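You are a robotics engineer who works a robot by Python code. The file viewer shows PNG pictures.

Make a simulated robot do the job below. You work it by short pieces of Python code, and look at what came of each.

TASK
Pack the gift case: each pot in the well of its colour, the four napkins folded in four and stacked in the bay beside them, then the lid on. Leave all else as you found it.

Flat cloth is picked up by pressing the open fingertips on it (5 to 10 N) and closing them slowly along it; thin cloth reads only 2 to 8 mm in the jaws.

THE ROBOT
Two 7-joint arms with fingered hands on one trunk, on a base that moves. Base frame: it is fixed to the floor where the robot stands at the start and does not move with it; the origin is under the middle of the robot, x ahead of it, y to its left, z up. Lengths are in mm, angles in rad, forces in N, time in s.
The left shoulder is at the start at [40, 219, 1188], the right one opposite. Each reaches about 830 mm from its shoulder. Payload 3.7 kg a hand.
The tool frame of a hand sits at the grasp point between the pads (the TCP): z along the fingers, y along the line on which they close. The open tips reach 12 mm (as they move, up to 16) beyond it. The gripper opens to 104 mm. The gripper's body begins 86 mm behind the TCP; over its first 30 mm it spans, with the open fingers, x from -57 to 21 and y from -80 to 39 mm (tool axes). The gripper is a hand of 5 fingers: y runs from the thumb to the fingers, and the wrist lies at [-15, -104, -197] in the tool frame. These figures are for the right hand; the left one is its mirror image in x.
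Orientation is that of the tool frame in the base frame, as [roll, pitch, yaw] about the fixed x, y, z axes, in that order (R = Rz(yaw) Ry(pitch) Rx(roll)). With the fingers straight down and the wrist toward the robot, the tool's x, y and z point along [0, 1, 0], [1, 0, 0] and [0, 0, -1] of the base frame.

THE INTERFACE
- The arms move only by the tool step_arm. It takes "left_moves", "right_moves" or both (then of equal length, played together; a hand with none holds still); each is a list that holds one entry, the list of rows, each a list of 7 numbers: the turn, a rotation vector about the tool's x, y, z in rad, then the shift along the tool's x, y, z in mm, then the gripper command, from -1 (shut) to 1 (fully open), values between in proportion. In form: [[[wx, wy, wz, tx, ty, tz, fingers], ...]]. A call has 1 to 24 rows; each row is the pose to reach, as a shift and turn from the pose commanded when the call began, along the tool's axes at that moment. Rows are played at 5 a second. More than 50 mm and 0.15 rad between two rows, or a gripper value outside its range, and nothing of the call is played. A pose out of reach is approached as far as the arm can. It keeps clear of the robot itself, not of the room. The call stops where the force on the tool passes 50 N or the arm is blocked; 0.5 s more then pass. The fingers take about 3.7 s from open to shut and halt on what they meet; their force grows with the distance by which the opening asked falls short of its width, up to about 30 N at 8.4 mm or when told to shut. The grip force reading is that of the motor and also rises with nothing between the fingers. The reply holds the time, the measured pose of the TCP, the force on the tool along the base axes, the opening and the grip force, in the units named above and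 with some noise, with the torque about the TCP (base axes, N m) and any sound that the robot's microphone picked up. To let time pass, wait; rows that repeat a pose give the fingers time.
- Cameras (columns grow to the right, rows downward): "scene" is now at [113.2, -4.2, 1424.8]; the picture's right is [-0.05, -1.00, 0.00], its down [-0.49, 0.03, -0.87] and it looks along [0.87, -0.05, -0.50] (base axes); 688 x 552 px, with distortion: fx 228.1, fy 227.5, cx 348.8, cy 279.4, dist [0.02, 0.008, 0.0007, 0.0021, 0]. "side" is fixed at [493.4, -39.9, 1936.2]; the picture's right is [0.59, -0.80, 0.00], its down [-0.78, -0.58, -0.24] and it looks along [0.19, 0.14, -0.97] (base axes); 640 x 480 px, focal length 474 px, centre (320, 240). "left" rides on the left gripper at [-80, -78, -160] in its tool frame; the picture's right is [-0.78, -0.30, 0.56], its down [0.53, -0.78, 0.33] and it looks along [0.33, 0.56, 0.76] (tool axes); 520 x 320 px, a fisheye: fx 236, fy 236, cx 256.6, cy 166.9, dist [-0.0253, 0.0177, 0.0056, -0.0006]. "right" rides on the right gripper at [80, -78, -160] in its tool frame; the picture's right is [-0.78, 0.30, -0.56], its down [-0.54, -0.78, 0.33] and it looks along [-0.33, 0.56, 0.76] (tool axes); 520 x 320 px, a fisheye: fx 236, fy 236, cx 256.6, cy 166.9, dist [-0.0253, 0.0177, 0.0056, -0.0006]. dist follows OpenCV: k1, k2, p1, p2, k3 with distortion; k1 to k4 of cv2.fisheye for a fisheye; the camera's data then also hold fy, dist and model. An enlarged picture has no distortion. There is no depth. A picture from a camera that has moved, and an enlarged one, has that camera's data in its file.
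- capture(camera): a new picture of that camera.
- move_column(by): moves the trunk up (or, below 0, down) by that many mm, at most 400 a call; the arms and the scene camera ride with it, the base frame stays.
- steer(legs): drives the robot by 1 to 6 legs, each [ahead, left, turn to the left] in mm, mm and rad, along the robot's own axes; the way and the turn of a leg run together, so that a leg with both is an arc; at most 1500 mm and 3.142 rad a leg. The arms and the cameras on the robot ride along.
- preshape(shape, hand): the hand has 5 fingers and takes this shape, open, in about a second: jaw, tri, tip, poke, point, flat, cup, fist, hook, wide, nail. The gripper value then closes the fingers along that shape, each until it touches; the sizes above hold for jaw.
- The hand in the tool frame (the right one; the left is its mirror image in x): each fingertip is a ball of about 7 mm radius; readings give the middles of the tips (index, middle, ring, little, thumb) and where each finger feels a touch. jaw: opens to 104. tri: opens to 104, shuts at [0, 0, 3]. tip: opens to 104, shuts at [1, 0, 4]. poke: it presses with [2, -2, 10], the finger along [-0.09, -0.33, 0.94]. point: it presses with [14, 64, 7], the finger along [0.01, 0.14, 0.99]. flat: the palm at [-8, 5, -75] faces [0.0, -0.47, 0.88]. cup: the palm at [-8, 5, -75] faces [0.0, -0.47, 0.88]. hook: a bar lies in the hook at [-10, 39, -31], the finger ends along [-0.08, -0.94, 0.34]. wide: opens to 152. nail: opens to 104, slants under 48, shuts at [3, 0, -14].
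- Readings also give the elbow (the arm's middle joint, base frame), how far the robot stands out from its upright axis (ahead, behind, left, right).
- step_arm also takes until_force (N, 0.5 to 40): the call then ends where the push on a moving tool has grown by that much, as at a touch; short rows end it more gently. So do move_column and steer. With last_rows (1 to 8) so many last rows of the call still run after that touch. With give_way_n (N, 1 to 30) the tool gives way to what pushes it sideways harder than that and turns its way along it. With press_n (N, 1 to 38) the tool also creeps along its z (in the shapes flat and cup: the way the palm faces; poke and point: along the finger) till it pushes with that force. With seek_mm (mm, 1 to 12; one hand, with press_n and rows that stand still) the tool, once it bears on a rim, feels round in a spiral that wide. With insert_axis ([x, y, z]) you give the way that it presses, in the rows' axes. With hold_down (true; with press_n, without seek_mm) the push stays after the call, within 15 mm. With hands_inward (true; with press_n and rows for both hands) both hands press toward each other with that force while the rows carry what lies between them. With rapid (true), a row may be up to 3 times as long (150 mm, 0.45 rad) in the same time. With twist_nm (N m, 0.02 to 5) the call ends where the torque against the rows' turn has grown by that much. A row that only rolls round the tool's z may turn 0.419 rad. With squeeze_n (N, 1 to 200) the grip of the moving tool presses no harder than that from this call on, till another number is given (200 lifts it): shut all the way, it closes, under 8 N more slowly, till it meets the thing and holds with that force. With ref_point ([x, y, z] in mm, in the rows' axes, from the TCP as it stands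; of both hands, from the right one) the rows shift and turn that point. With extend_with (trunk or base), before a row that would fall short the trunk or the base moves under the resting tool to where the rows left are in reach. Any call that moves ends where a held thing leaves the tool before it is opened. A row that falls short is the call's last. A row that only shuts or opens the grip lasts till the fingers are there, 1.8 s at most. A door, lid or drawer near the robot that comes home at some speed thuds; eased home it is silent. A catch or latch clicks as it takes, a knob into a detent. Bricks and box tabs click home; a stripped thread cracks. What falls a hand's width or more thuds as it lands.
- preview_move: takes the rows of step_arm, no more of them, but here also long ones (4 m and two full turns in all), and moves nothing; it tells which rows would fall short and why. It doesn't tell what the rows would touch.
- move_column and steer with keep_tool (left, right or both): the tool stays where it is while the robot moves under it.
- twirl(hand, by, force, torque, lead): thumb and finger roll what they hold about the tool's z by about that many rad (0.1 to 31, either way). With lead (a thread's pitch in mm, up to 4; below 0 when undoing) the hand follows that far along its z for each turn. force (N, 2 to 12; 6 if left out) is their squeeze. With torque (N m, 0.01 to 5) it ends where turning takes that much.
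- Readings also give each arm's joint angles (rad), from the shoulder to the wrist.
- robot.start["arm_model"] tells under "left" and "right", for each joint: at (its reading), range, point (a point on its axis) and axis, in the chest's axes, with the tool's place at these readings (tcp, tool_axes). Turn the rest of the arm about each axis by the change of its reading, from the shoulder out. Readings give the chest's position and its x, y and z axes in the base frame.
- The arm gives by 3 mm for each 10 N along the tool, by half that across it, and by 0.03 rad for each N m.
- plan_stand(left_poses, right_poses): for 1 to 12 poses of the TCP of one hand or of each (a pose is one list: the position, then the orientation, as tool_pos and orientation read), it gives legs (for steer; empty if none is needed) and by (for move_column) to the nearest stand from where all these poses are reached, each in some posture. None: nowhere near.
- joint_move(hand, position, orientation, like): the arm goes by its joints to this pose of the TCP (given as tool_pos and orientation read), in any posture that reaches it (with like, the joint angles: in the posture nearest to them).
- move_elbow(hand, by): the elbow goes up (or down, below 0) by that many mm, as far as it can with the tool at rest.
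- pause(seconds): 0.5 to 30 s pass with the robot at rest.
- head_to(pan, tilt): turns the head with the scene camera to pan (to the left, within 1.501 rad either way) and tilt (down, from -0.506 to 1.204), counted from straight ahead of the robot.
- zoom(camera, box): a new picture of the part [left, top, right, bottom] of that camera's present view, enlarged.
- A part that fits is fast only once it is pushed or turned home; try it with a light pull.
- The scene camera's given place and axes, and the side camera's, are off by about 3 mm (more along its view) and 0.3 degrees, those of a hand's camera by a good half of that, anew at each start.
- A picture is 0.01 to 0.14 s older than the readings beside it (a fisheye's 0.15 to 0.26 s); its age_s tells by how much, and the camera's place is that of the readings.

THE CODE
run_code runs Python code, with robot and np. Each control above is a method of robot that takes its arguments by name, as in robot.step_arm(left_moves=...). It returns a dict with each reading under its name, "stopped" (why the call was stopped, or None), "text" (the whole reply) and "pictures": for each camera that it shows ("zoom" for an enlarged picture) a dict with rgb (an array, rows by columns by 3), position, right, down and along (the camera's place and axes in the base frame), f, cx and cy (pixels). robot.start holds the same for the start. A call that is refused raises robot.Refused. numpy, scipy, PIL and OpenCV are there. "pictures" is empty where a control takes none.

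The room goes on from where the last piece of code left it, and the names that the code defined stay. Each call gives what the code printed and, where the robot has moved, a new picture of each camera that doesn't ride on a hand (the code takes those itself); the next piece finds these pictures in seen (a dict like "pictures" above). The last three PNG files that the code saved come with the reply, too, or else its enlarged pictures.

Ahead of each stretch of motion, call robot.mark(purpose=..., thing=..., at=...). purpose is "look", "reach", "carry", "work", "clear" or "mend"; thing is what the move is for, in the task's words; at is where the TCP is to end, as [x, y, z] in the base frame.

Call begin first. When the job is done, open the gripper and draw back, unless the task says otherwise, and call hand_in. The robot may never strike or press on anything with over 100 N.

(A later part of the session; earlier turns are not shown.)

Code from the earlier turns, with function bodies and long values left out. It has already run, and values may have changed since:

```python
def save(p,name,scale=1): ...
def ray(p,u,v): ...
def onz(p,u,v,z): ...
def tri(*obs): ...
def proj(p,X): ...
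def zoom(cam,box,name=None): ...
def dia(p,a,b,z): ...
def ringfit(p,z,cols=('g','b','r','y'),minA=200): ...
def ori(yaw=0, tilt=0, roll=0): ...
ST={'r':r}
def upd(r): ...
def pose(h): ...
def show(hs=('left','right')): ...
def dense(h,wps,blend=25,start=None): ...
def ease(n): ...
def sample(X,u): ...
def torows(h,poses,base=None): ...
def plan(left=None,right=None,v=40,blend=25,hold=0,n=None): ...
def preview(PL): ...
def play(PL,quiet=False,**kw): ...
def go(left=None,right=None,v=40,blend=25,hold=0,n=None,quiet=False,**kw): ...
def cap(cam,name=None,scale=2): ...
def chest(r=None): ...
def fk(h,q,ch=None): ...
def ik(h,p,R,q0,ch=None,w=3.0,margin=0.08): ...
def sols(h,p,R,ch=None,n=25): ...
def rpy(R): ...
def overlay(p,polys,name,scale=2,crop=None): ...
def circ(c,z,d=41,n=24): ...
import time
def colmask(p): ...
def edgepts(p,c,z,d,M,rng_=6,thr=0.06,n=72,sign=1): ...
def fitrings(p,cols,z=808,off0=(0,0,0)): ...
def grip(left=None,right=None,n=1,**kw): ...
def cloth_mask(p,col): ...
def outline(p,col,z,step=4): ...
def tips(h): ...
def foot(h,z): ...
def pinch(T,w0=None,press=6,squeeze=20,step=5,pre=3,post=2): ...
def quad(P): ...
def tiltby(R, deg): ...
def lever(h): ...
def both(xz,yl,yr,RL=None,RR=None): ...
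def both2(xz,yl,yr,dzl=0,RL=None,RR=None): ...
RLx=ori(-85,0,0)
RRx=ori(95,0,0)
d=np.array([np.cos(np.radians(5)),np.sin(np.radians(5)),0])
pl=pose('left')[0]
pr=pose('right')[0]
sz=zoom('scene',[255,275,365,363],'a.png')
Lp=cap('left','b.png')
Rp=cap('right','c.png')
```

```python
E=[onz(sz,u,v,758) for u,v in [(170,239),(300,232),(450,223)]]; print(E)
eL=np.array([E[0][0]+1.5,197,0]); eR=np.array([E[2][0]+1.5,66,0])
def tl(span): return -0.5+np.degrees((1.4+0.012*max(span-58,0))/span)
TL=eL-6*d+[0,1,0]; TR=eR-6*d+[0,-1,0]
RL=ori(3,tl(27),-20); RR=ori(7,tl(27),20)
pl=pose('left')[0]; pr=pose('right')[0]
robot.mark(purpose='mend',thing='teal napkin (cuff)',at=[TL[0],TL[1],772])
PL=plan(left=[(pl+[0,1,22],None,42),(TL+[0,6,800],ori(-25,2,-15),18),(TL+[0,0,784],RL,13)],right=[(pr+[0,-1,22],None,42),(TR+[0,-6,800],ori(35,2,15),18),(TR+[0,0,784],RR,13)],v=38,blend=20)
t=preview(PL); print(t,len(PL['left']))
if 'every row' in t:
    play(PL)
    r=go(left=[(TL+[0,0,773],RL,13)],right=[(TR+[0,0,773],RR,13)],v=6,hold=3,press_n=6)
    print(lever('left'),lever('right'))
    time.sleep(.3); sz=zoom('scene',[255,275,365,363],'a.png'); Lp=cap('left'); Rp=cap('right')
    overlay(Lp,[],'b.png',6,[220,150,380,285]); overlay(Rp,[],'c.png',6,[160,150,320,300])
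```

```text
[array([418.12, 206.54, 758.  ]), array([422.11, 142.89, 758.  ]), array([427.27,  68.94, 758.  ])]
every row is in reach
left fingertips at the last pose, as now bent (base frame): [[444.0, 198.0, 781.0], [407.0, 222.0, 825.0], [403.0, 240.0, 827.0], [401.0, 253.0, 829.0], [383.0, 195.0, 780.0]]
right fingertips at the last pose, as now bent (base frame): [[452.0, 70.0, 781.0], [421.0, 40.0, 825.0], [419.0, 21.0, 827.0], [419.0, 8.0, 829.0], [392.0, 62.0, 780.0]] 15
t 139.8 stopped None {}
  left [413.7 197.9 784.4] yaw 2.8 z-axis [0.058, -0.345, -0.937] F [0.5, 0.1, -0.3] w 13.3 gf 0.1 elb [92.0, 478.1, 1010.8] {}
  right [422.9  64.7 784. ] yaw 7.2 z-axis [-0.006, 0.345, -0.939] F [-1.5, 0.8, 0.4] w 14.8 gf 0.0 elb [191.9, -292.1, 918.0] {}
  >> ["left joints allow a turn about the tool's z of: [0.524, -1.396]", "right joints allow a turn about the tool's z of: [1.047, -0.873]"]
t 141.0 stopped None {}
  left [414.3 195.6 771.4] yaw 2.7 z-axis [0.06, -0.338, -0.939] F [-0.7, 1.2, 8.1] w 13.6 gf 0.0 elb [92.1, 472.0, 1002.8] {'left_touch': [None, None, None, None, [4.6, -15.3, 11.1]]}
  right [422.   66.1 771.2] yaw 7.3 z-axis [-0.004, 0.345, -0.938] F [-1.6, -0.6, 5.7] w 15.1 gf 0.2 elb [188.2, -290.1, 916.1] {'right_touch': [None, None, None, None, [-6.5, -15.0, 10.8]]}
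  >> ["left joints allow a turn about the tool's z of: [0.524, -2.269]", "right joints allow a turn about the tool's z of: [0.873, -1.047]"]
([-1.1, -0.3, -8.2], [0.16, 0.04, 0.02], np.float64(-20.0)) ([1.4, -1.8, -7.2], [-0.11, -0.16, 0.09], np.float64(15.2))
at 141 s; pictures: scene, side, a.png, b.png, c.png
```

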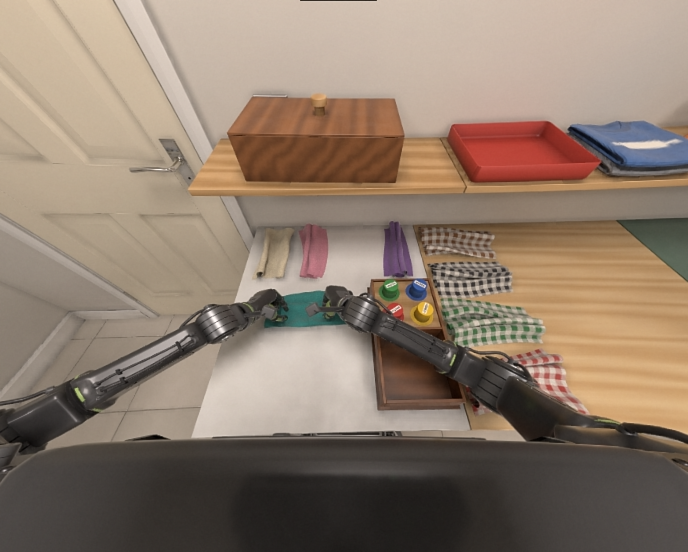

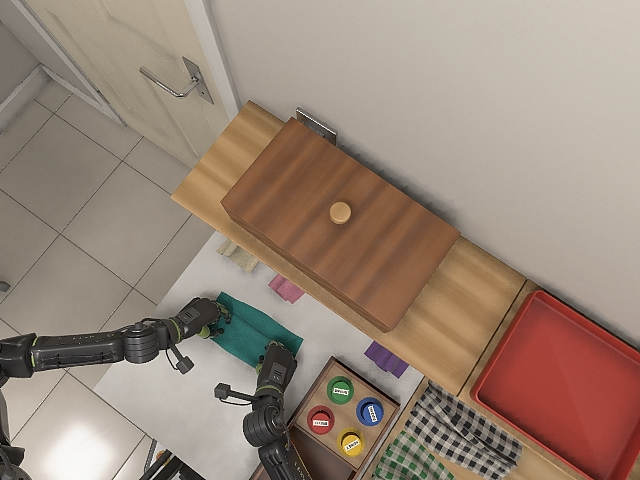

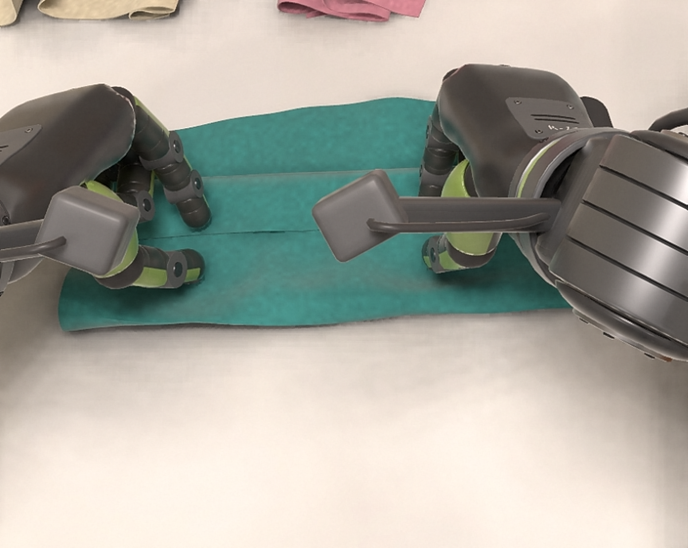

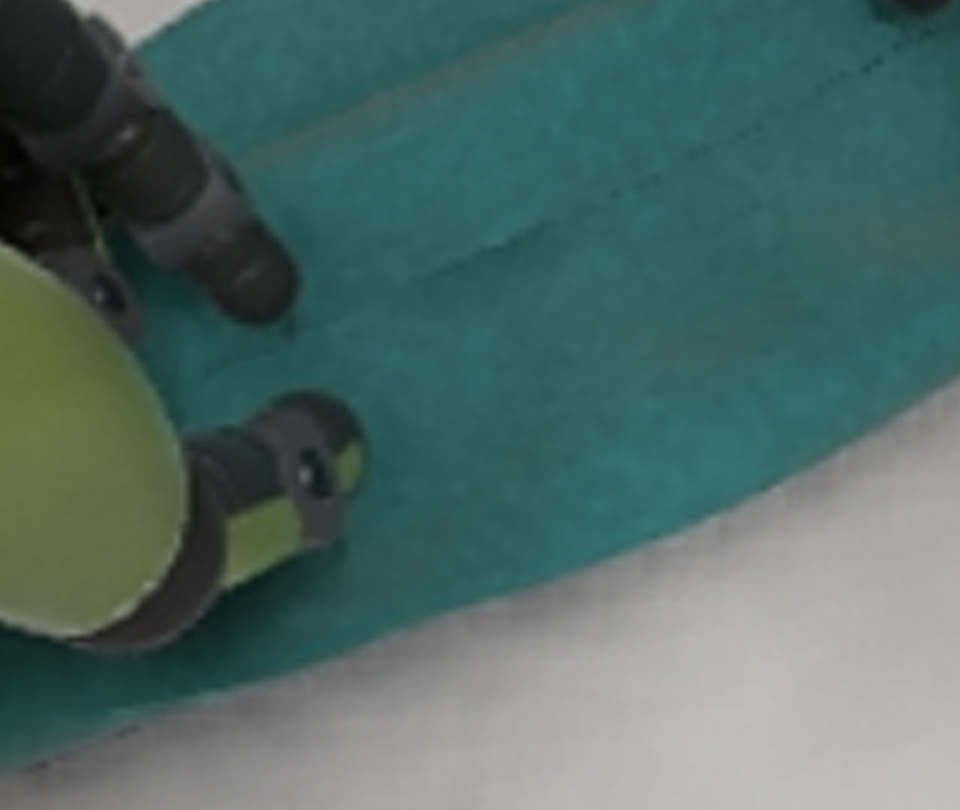

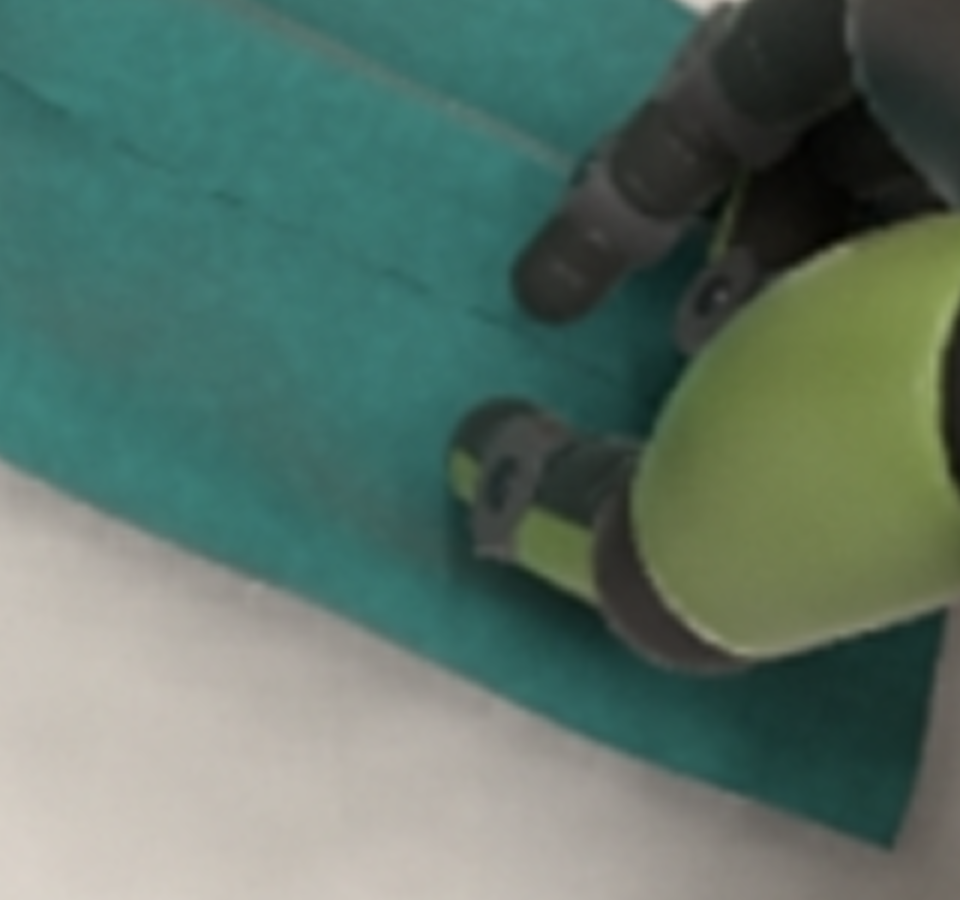

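```python
def tl(span): return -0.5+np.degrees((0.8+0.012*max(span-58,0))/span)
def spread(ws,w0):
    PL={}
    for h,yaw,roll in (('left',3,-20),('right',7,20)):
        p=pose(h)[0]; dd=np.array([np.cos(np.radians(yaw)),np.sin(np.radians(yaw)),0])
        PL[h]=[(p+dd*(w-w0)/2,ori(yaw,tl(w+14),roll),w) for w in ws]
    return PL
r=play(spread([13,18,23,28,33,38,43],13),press_n=6); print(lever('left'),lever('right'))
time.sleep(.3); sz=zoom('scene',[255,275,365,363],'a.png'); Lp=cap('left'); Rp=cap('right')
overlay(Lp,[],'b.png',6,[220,130,380,285]); overlay(Rp,[],'c.png',6,[160,130,320,300])
```

```text
t 142.9 stopped None {}
  left [429.1 196.7 770.8] yaw 3.4 z-axis [0.021, -0.338, -0.941] F [-1.0, 0.9, 7.5] w 47.8 gf 20.1 elb [106.9, 467.0, 1000.9] {'left_touch': [None, None, None, None, [5.4, -36.2, 11.6]]}
  right [437.9  68.9 770.2] yaw 7.0 z-axis [-0.034, 0.343, -0.939] F [-2.3, 0.8, 3.3] w 42.6 gf 20.8 elb [200.1, -281.0, 920.1] {'right_touch': [None, None, None, None, [-5.5, -30.7, 10.9]]}
  >> ["left joints allow a turn about the tool's z of: [0.524, -2.269]", "right joints allow a turn about the tool's z of: [1.047, -0.873]"]
([-1.6, -0.9, -7.4], [0.28, 0.04, -0.02], np.float64(-37.4)) ([2.2, -2.2, -2.7], [-0.27, -0.14, 0.1], np.float64(97.2))
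at 144 s; pictures: scene, side, a.png, b.png, c.png
```

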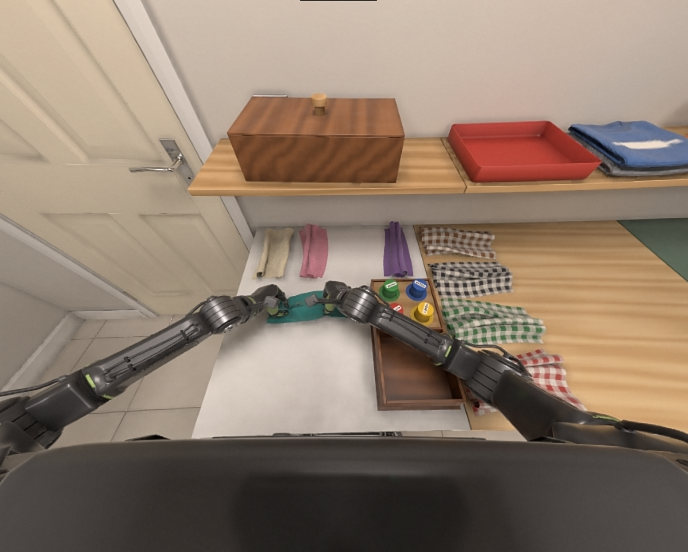

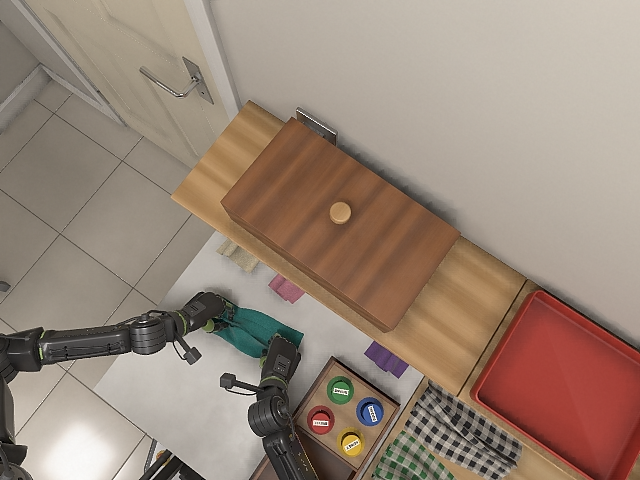

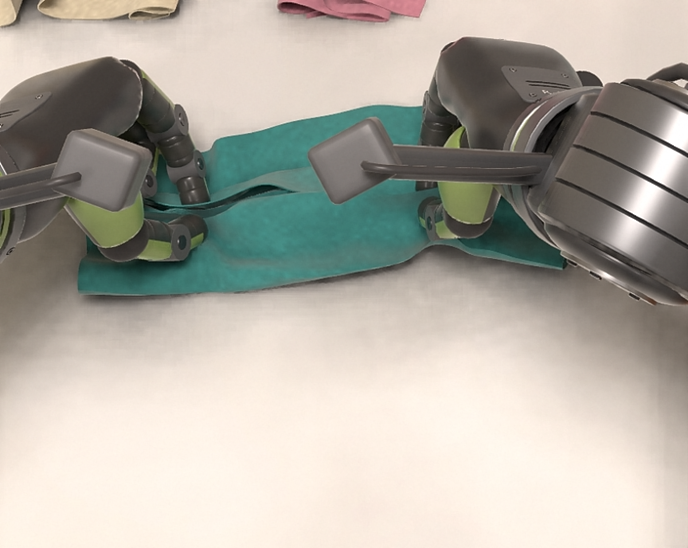

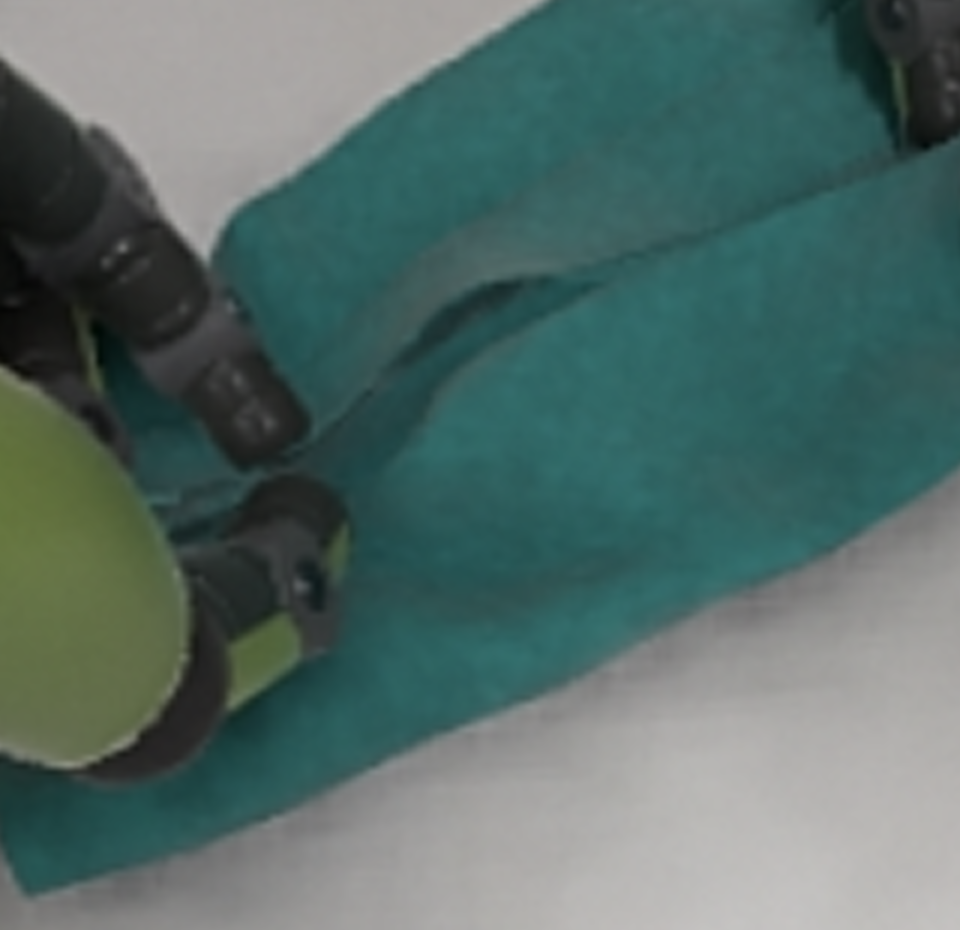

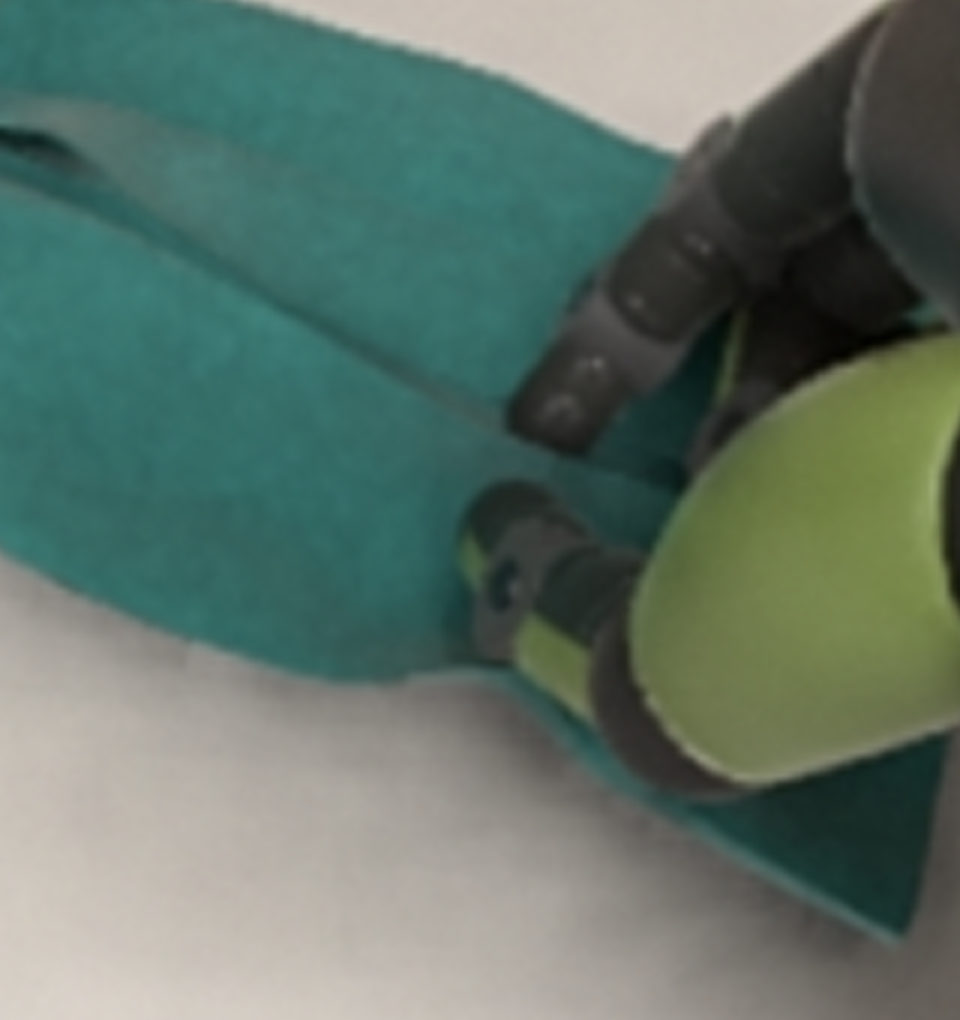

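```python
print(ST['r']['left_fingertips'],ST['r']['right_fingertips'])
r=upd(robot.pause(seconds=0.5)); show(); print(r['left_fingertips'],r['right_fingertips'])
```

```text
[[0.7, 29.5, 4.1], [9.2, -4.9, -47.6], [24.9, -7.4, -55.1], [35.8, -9.0, -61.9], [0.2, -33.8, 2.5]] [[0.5, 25.2, 3.2], [-8.9, -3.9, -47.8], [-25.2, -6.8, -56.7], [-35.9, -8.1, -63.0], [1.1, -27.7, 2.3]]
t 144.4 stopped None {}
  left [429.5 196.1 770.3] yaw 3.4 z-axis [0.025, -0.339, -0.94] F [0.7, 0.1, 4.7] w 16.5 gf 0.9 elb [107.1, 467.0, 1000.0] {'left_touch': [[4.8, 12.2, 11.5], None, None, None, [4.3, -14.0, 9.6]]}
  right [437.9  68.6 770.1] yaw 6.9 z-axis [-0.031, 0.344, -0.939] F [-1.0, -0.2, 5.2] w 15.9 gf 0.9 elb [198.9, -282.0, 920.1] {'right_touch': [None, None, None, None, [-3.7, -14.1, 10.8]]}
[[-0.9, 11.6, 1.9], [7.8, -4.6, -50.8], [24.7, -6.0, -59.1], [36.3, -8.2, -64.4], [-0.3, -13.0, 2.8]] [[1.1, 13.0, 2.9], [-7.7, -3.9, -50.2], [-24.6, -6.1, -59.6], [-35.5, -8.1, -64.7], [1.3, -13.4, 1.8]]
at 144 s; pictures: scene, side
```

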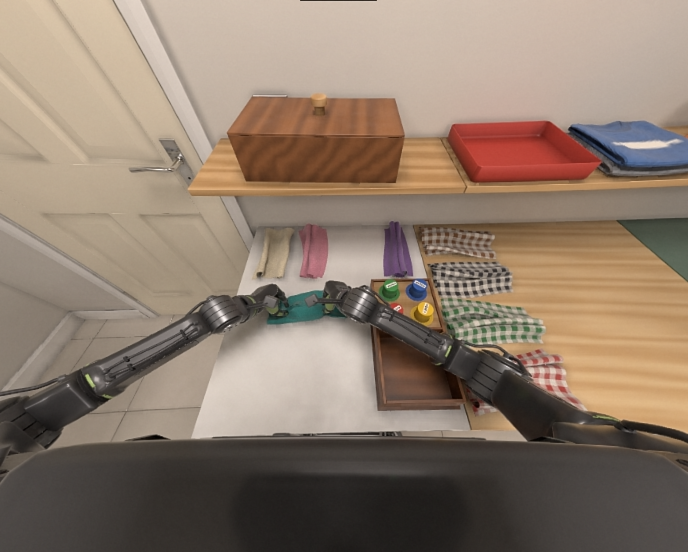

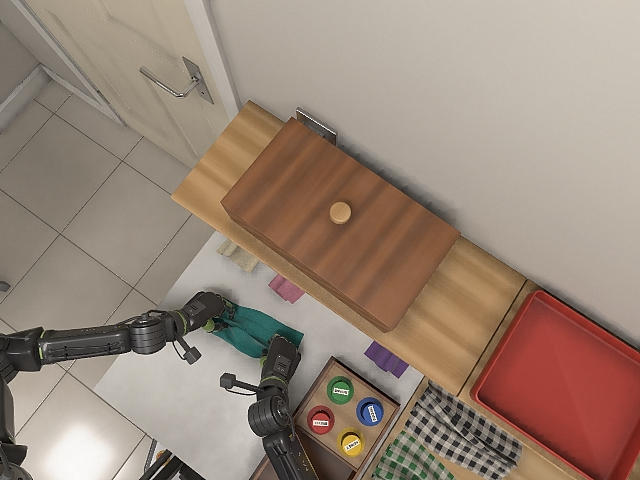

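```python
sd1=zoom('side',[195,285,315,375],'a.png'); Lp=cap('left','b.png'); Rp=cap('right','c.png'); print(lever('left'),lever('right'))
```

```text
([-1.3, 1.1, -4.0], [0.0, -0.02, 0.06], np.float64(-0.7)) ([1.9, -1.1, -4.7], [-0.2, -0.05, 0.04], np.float64(42.8))
at 144 s; pictures: a.png, b.png, c.png
```

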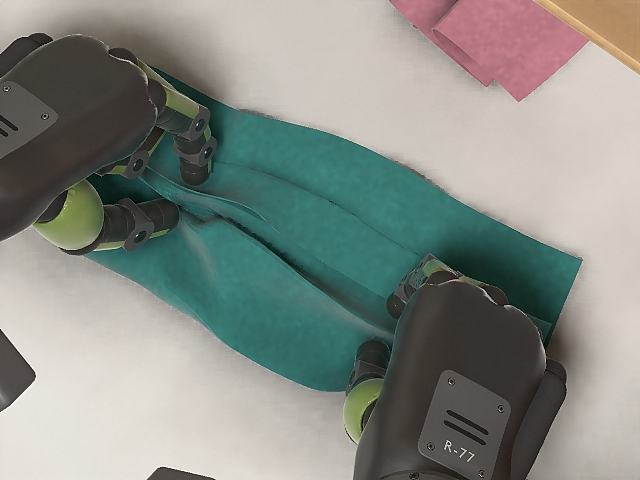

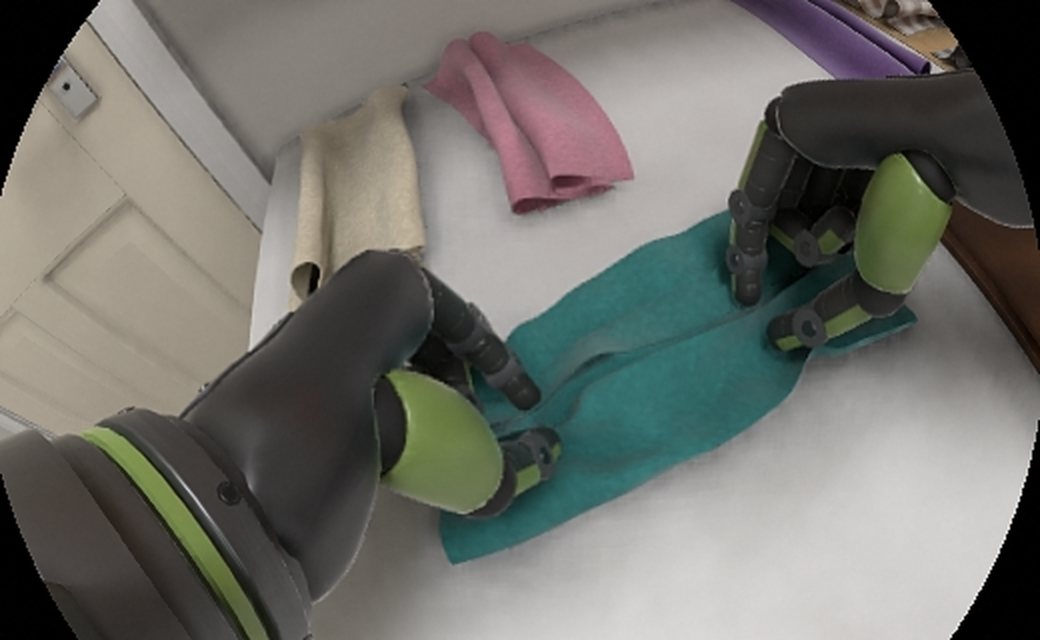

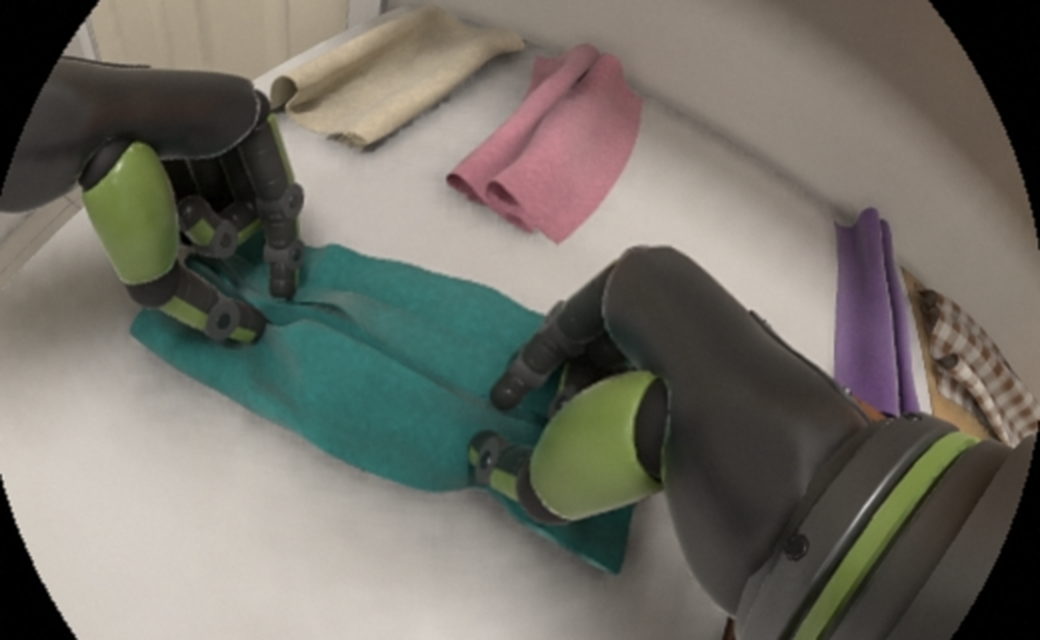

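```python
robot.mark(purpose='mend',thing='teal napkin (cuff)',at=[440,200,810])
PL={}
for h,yaw,roll,t0 in (('left',3.4,-20,0.3),('right',7,20,0.6)):
    p=pose(h)[0]; dd=np.array([np.cos(np.radians(yaw)),np.sin(np.radians(yaw)),0]); rows=[]
    for i in range(12):
        rows.append((p+dd*1.0*(i+1)+[0,0,min(i+1,4)*0.2],ori(yaw,t0+(-0.7-t0)*min(i+1,5)/5,roll),104))
    s=1 if h=='left' else -1
    for dz,dy in ((6,0),(18,3),(34,12),(44,22)):
        rows.append((p+dd*12+[0,s*dy,dz],ori(yaw,-0.7,roll),104))
    PL[h]=rows
play(PL); time.sleep(.5)
sz=zoom('scene',[255,275,365,363],'a.png'); Lp=cap('left','b.png'); sd1=zoom('side',[195,285,315,375],'c.png')
```

```text
t 148.1 stopped None {}
  left [441.  219.8 811.7] yaw 3.4 z-axis [0.011, -0.344, -0.939] F [0.5, -0.2, -0.4] w 104.1 gf 0.1 elb [113.2, 484.9, 1030.0] {}
  right [449.   47.4 811.1] yaw 6.9 z-axis [-0.06, 0.333, -0.941] F [-1.6, 0.6, -0.3] w 97.7 gf 0.1 elb [214.9, -295.0, 933.9] {}
  >> ["left joints allow a turn about the tool's z of: [0.349, -2.269]", "right joints allow a turn about the tool's z of: [1.222, -3.491]"]
at 149 s; pictures: scene, side, a.png, b.png, c.png
```

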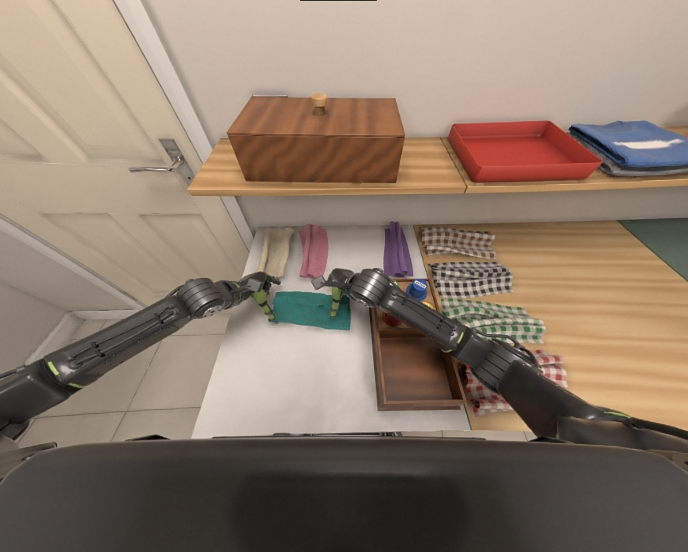

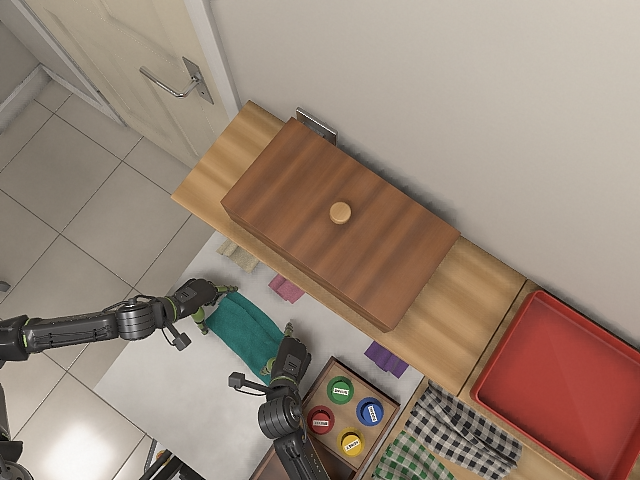

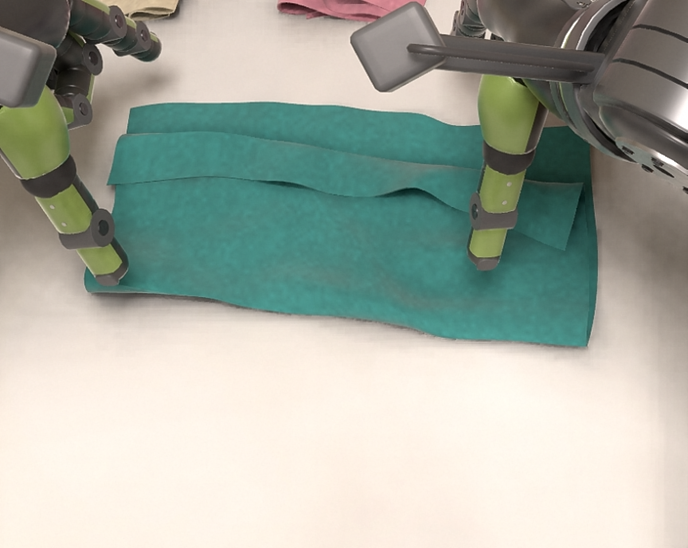

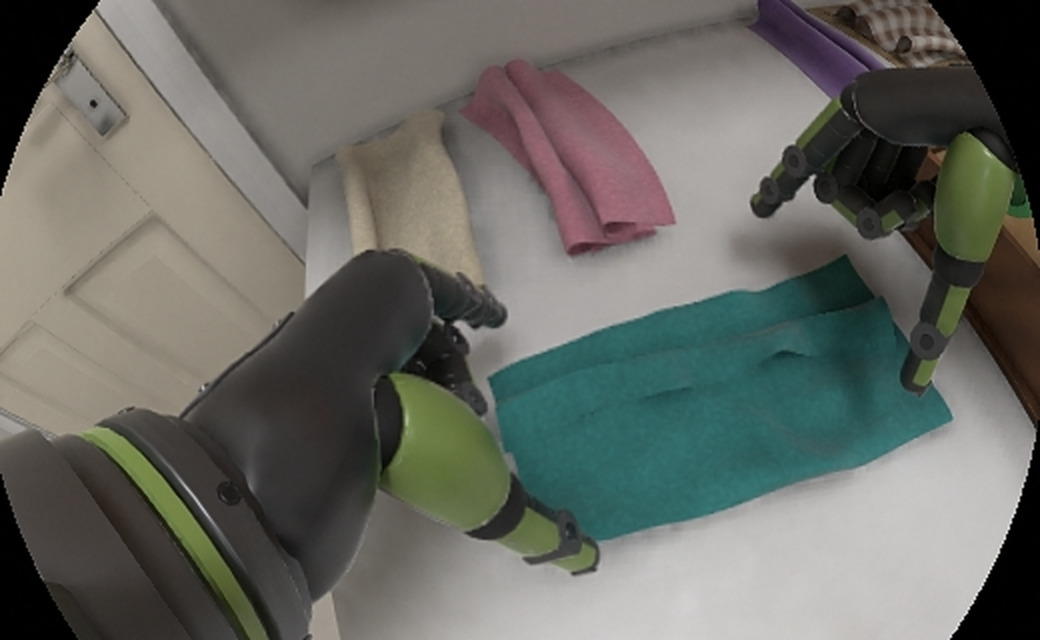

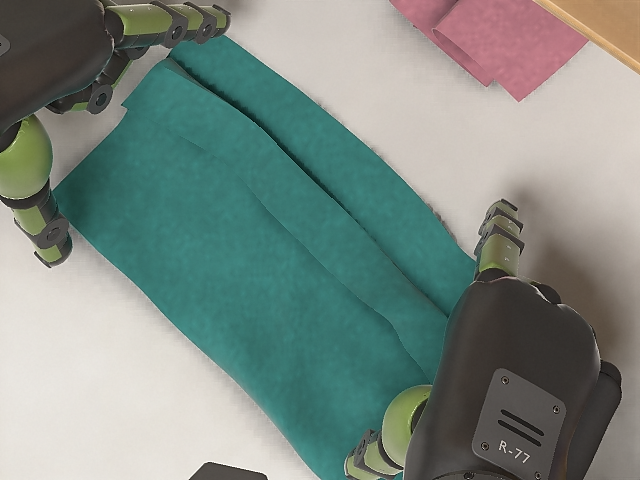

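```python
print('edge',[onz(sz,u,v,757).round(0) for u,v in [(108,184),(150,182),(250,180),(350,196),(405,188),(460,210),(530,237),(567,249)]])
print('fold',[onz(sz,u,v,759).round(0) for u,v in [(120,136),(150,133),(250,138),(350,156),(460,168),(540,182),(583,184)]])
print('far',[onz(sz,u,v,754).round(0) for u,v in [(131,107),(280,102),(410,113),(460,126),(560,126)]])
print('crease',[onz(sz,u,v,757).round(0) for u,v in [(88,292),(300,315),(450,336),(588,346)]])
Rp=cap('right','r.png')
print('L cam',[onz(Lp,u/2,v/2,760).round(0) for u,v in [(488,373),(849,255),(953,419),(884,297)]])
print(lever('left'),lever('right'))
```

```text
edge [array([449., 243., 757.]), array([450., 222., 757.]), array([451., 172., 757.]), array([442., 120., 757.]), array([447.,  93., 757.]), array([434.,  64., 757.]), array([419.,  29., 757.]), array([413.,  11., 757.])]
fold [array([476., 242., 759.]), array([478., 227., 759.]), array([475., 175., 759.]), array([464., 122., 759.]), array([457.,  65., 759.]), array([449.,  25., 759.]), array([448.,   3., 759.])]
far [array([497., 241., 754.]), array([500., 163., 754.]), array([493.,  94., 754.]), array([485.,  67., 754.]), array([485.,  15., 754.])]
crease [array([389., 241., 757.]), array([378., 138., 757.]), array([367.,  66., 757.]), array([362.,   0., 757.])]
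L cam [array([497., 238., 760.]), array([485.,  -0., 760.]), array([365.,  -1., 760.]), array([450.,  -4., 760.])]
([-0.1, 0.5, 0.4], [0.01, 0.05, 0.03], np.float64(16.3)) ([0.6, -1.5, 0.6], [-0.24, -0.1, 0.06], np.float64(-423.0))
at 151 s; pictures: r.png
```

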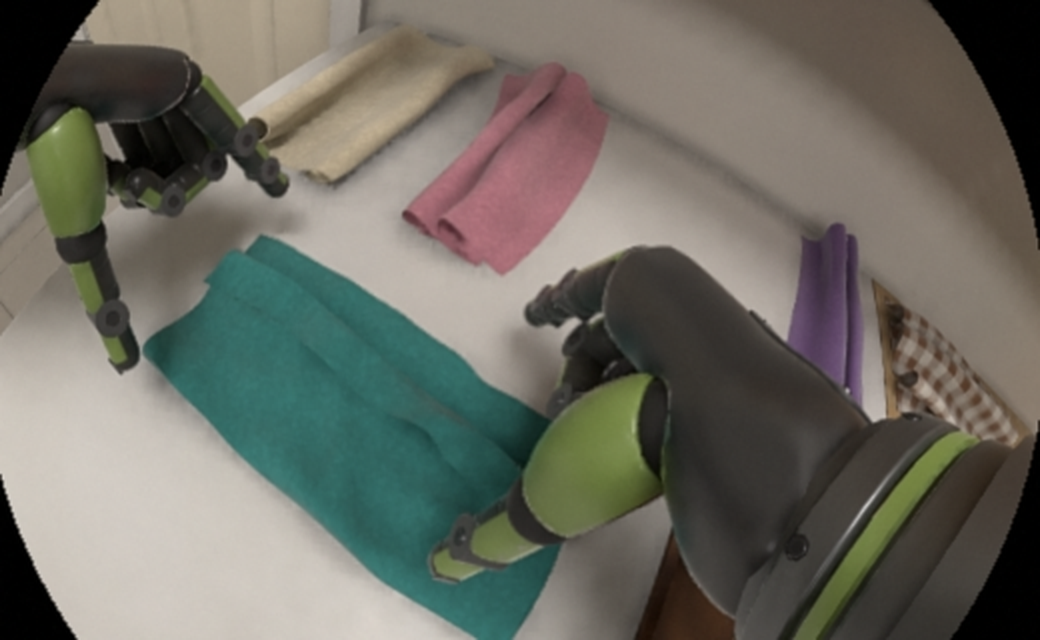

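```python
def tare(h):
    r=ST['r']; p,R=pose(h); TARE[h]=(R.T@np.array(r.get(h+'_mean force',r[h+'_ft_force'])),R.T@np.array(r[h+'_wrist_torque']))
TARE={}
def lev(h):
    r=ST['r']; p,R=pose(h); F=R.T@np.array(r.get(h+'_mean force',r[h+'_ft_force']))-TARE[h][0]; T=R.T@np.array(r[h+'_wrist_torque'])-TARE[h][1]
    return round(float(-F[2]),1),round(float(1000*(T[0]+0.011*F[1])/min(F[2],-0.5)),1)
def dirv(yaw): return np.array([np.cos(np.radians(yaw)),np.sin(np.radians(yaw)),0])
TL=np.array([455,220,0])-13.5*dirv(3); TR=np.array([424.5,23.5,0])-13.5*dirv(-12)
RL=ori(3,0.3,-14); RR=ori(-12,0.8,14)
robot.mark(purpose='mend',thing='teal napkin (cuff)',at=[TL[0],TL[1],772])
n_=17
PL=plan(left=[(TL+[0,0,795],RL),(TL+[0,0,778],RL)],right=[(TR+[0,0,795],RR),(TR+[0,0,778],RR)],n=n_,blend=15)
PL={h:[(p,R,13) for p,R,w in v] for h,v in PL.items()}
t=preview(PL); print(t)
if 'every row' in t:
    play(PL); tare('left'); tare('right')
    time.sleep(.3); Lp=cap('left'); Rp=cap('right')
    overlay(Lp,[foot('left',759)],'b.png',6,[220,150,380,285]); overlay(Rp,[foot('right',759)],'c.png',6,[160,150,320,300])
```

```text
every row is in reach
left fingertips at the last pose, as now bent (base frame): [[499.0, 221.0, 776.0], [436.0, 239.0, 821.0], [433.0, 256.0, 825.0], [431.0, 268.0, 829.0], [382.0, 215.0, 776.0]]
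right fingertips at the last pose, as now bent (base frame): [[469.0, 15.0, 777.0], [403.0, 8.0, 822.0], [396.0, -8.0, 826.0], [391.0, -20.0, 829.0], [353.0, 40.0, 775.0]]
t 155.2 stopped None {}
  left [441.5 218.9 777.7] yaw 3.0 z-axis [0.011, -0.245, -0.969] F [0.6, 0.0, -0.3] w 12.5 gf 0.0 elb [117.1, 469.9, 1008.9] {}
  right [411.6  26.8 778. ] yaw -11.9 z-axis [0.064, 0.232, -0.971] F [-1.7, 0.5, 0.0] w 11.6 gf 0.1 elb [173.9, -275.0, 906.2] {}
  >> ["left joints allow a turn about the tool's z of: [0.524, -1.396]", "right joints allow a turn about the tool's z of: [0.873, -1.396]"]
at 155 s; pictures: scene, side, b.png, c.png
```

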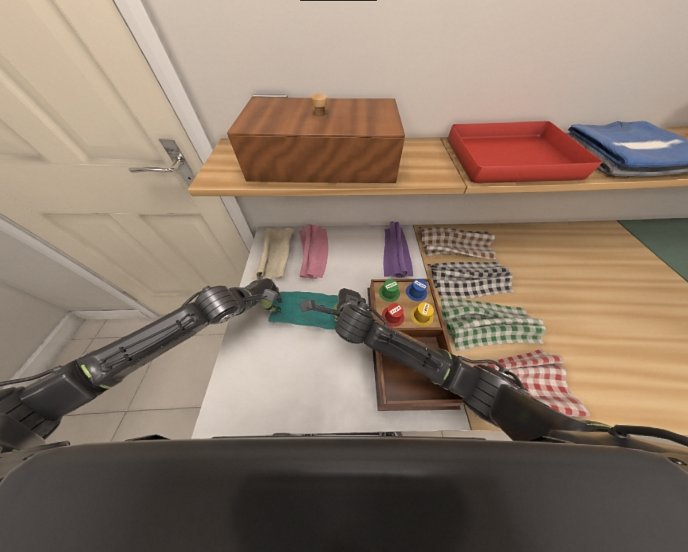

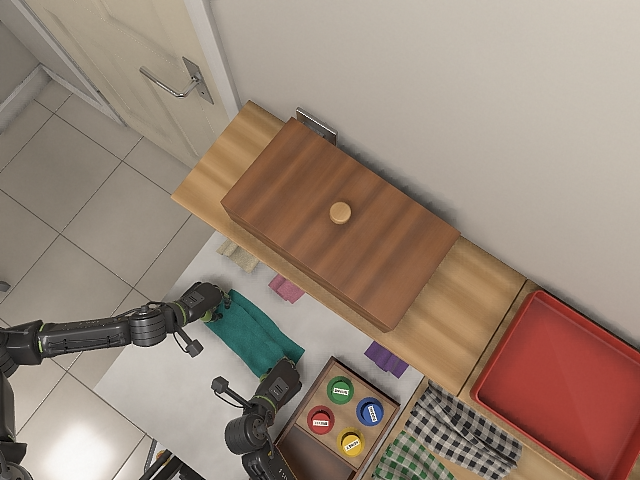

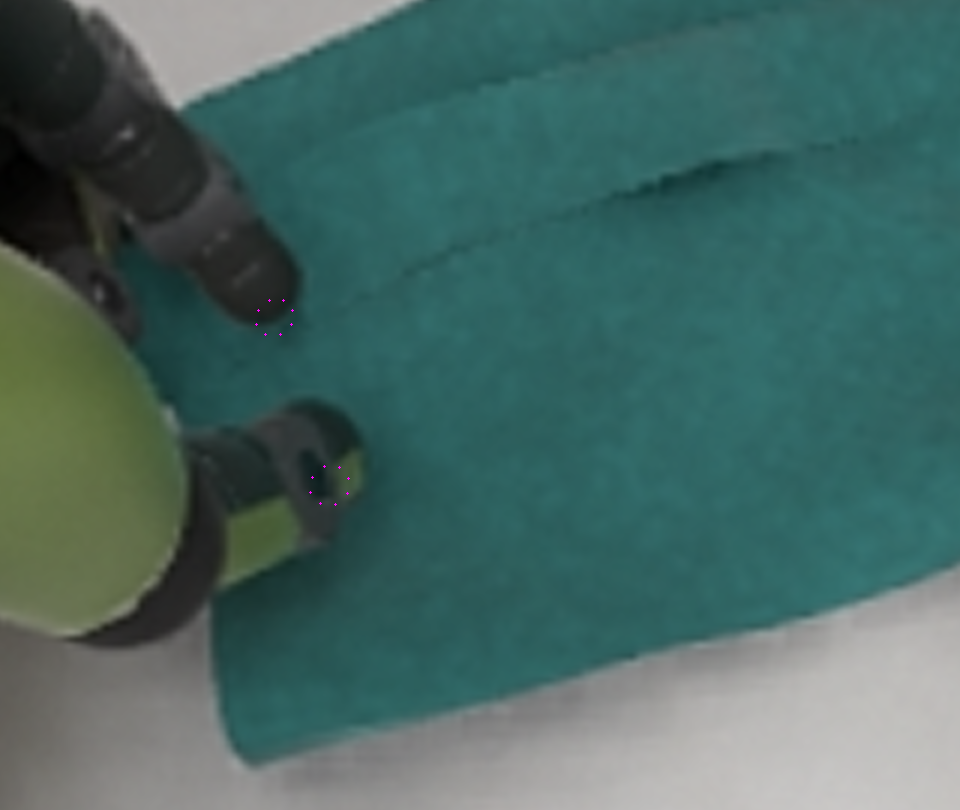

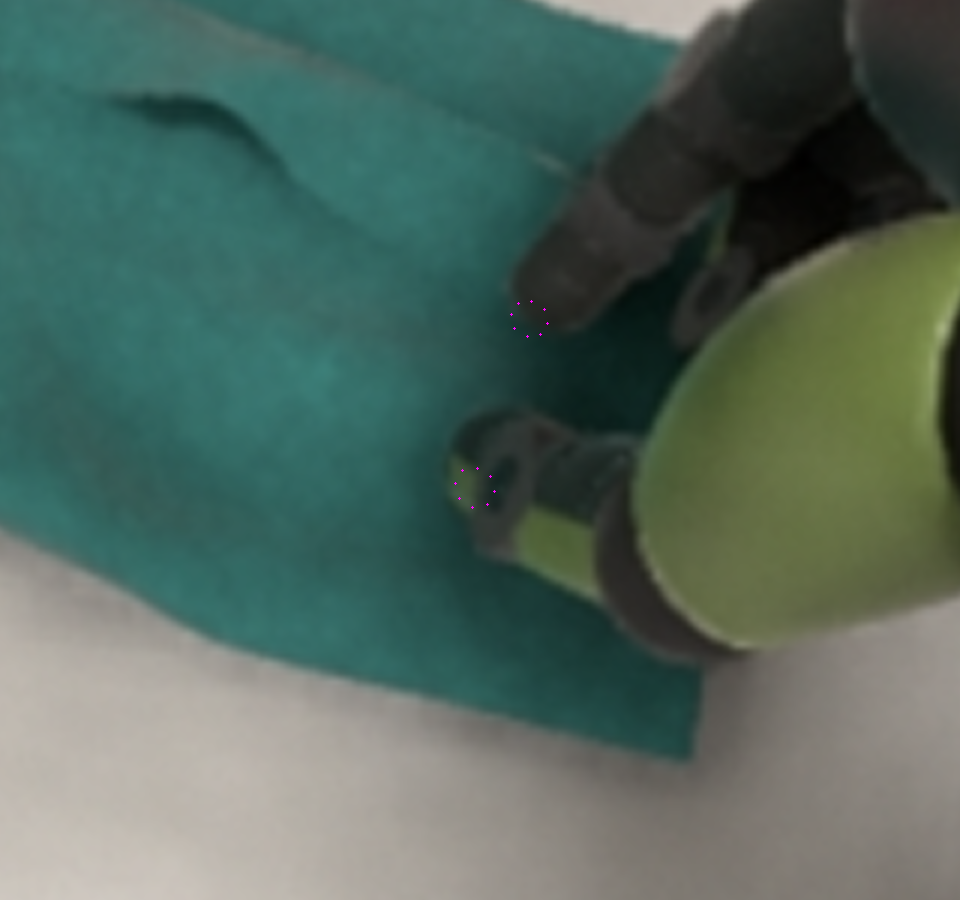

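```python
r=go(left=[(TL+[1,1,771.5],RL,13)],right=[(TR+[1.5,-1,771.5],RR,13)],v=6,hold=3,press_n=9)
print(lev('left'),lev('right'))
```

```text
t 156.6 stopped None {}
  left [442.5 218.9 771.6] yaw 3.0 z-axis [0.023, -0.238, -0.971] F [-0.6, 0.5, 9.1] w 14.2 gf 0.0 elb [116.9, 467.2, 1005.1] {}
  right [413.3  27.3 771.1] yaw -11.9 z-axis [0.069, 0.236, -0.969] F [-3.3, -0.4, 8.7] w 14.8 gf 0.0 elb [172.0, -274.0, 905.2] {'right_touch': [None, None, None, None, [-5.9, -15.7, 10.8]]}
  >> ["left joints allow a turn about the tool's z of: [0.524, -2.269]", "right joints allow a turn about the tool's z of: [0.873, -1.745]"]
(11.0, -10.1) (10.5, -2.8)
at 157 s; pictures: scene, side
```

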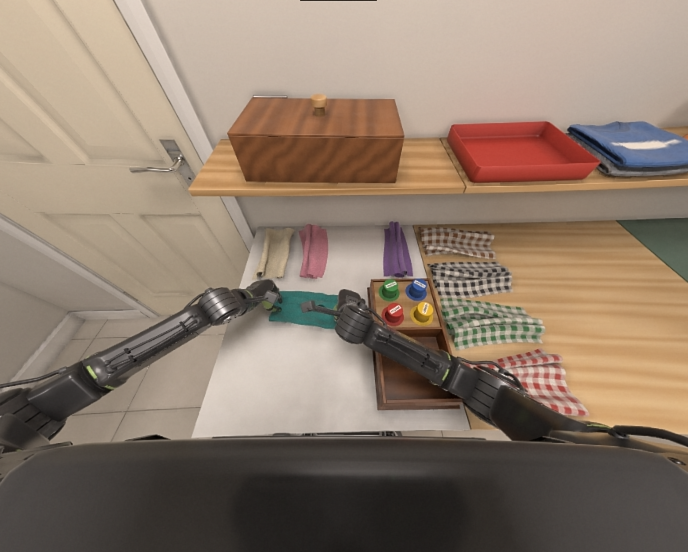

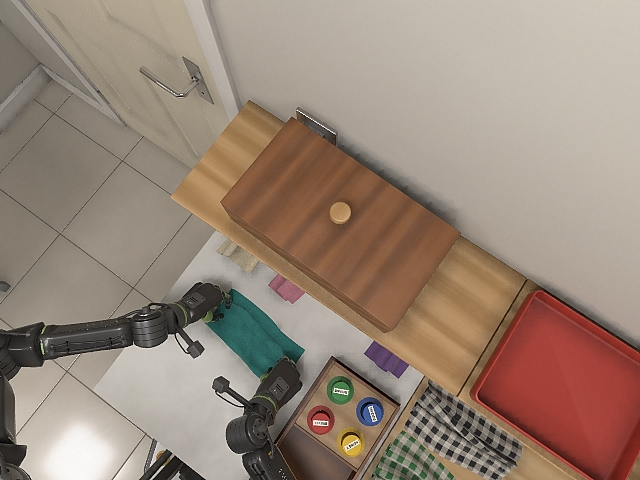

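```python
robot.mark(purpose='mend',thing='teal napkin (cuff)',at=[462,235,815])
PL={}
for h,yaw,t1,t2 in (('left',3,-1.0,-1.25),('right',-12,-0.5,-1.0)):
    p,R=pose(h); dd=dirv(yaw); rows=[]
    for i in range(14):
        rows.append((p+dd*1.6*(i+1)+[0,0,min(i+1,4)*0.1],tiltby(R,t1+(t2-t1)*min(i,5)/5),104))
    s=1 if h=='left' else -1
    for dz,dy in ((7,0),(20,3),(36,10),(46,16)):
        rows.append((p+dd*22+[0,s*dy,dz],tiltby(R,t2),104))
    PL[h]=rows
play(PL); time.sleep(.5)
sz=zoom('scene',[255,275,365,363],'a.png'); Lp=cap('left','b.png'); sd1=zoom('side',[195,285,315,375],'c.png')
```

```text
t 160.7 stopped None {}
  left [464.2 235.9 812.4] yaw 2.5 z-axis [-0.006, -0.243, -0.97] F [0.6, 0.2, -0.2] w 93.7 gf 0.0 elb [131.9, 477.1, 1026.9] {}
  right [435.7   5.5 812.2] yaw -11.9 z-axis [0.046, 0.235, -0.971] F [-1.9, 0.5, -0.2] w 91.1 gf 0.2 elb [193.0, -285.9, 917.9] {}
  >> ["left joints allow a turn about the tool's z of: [0.524, -2.269]", "right joints allow a turn about the tool's z of: [0.873, -1.396]"]
at 162 s; pictures: scene, side, a.png, b.png, c.png
```

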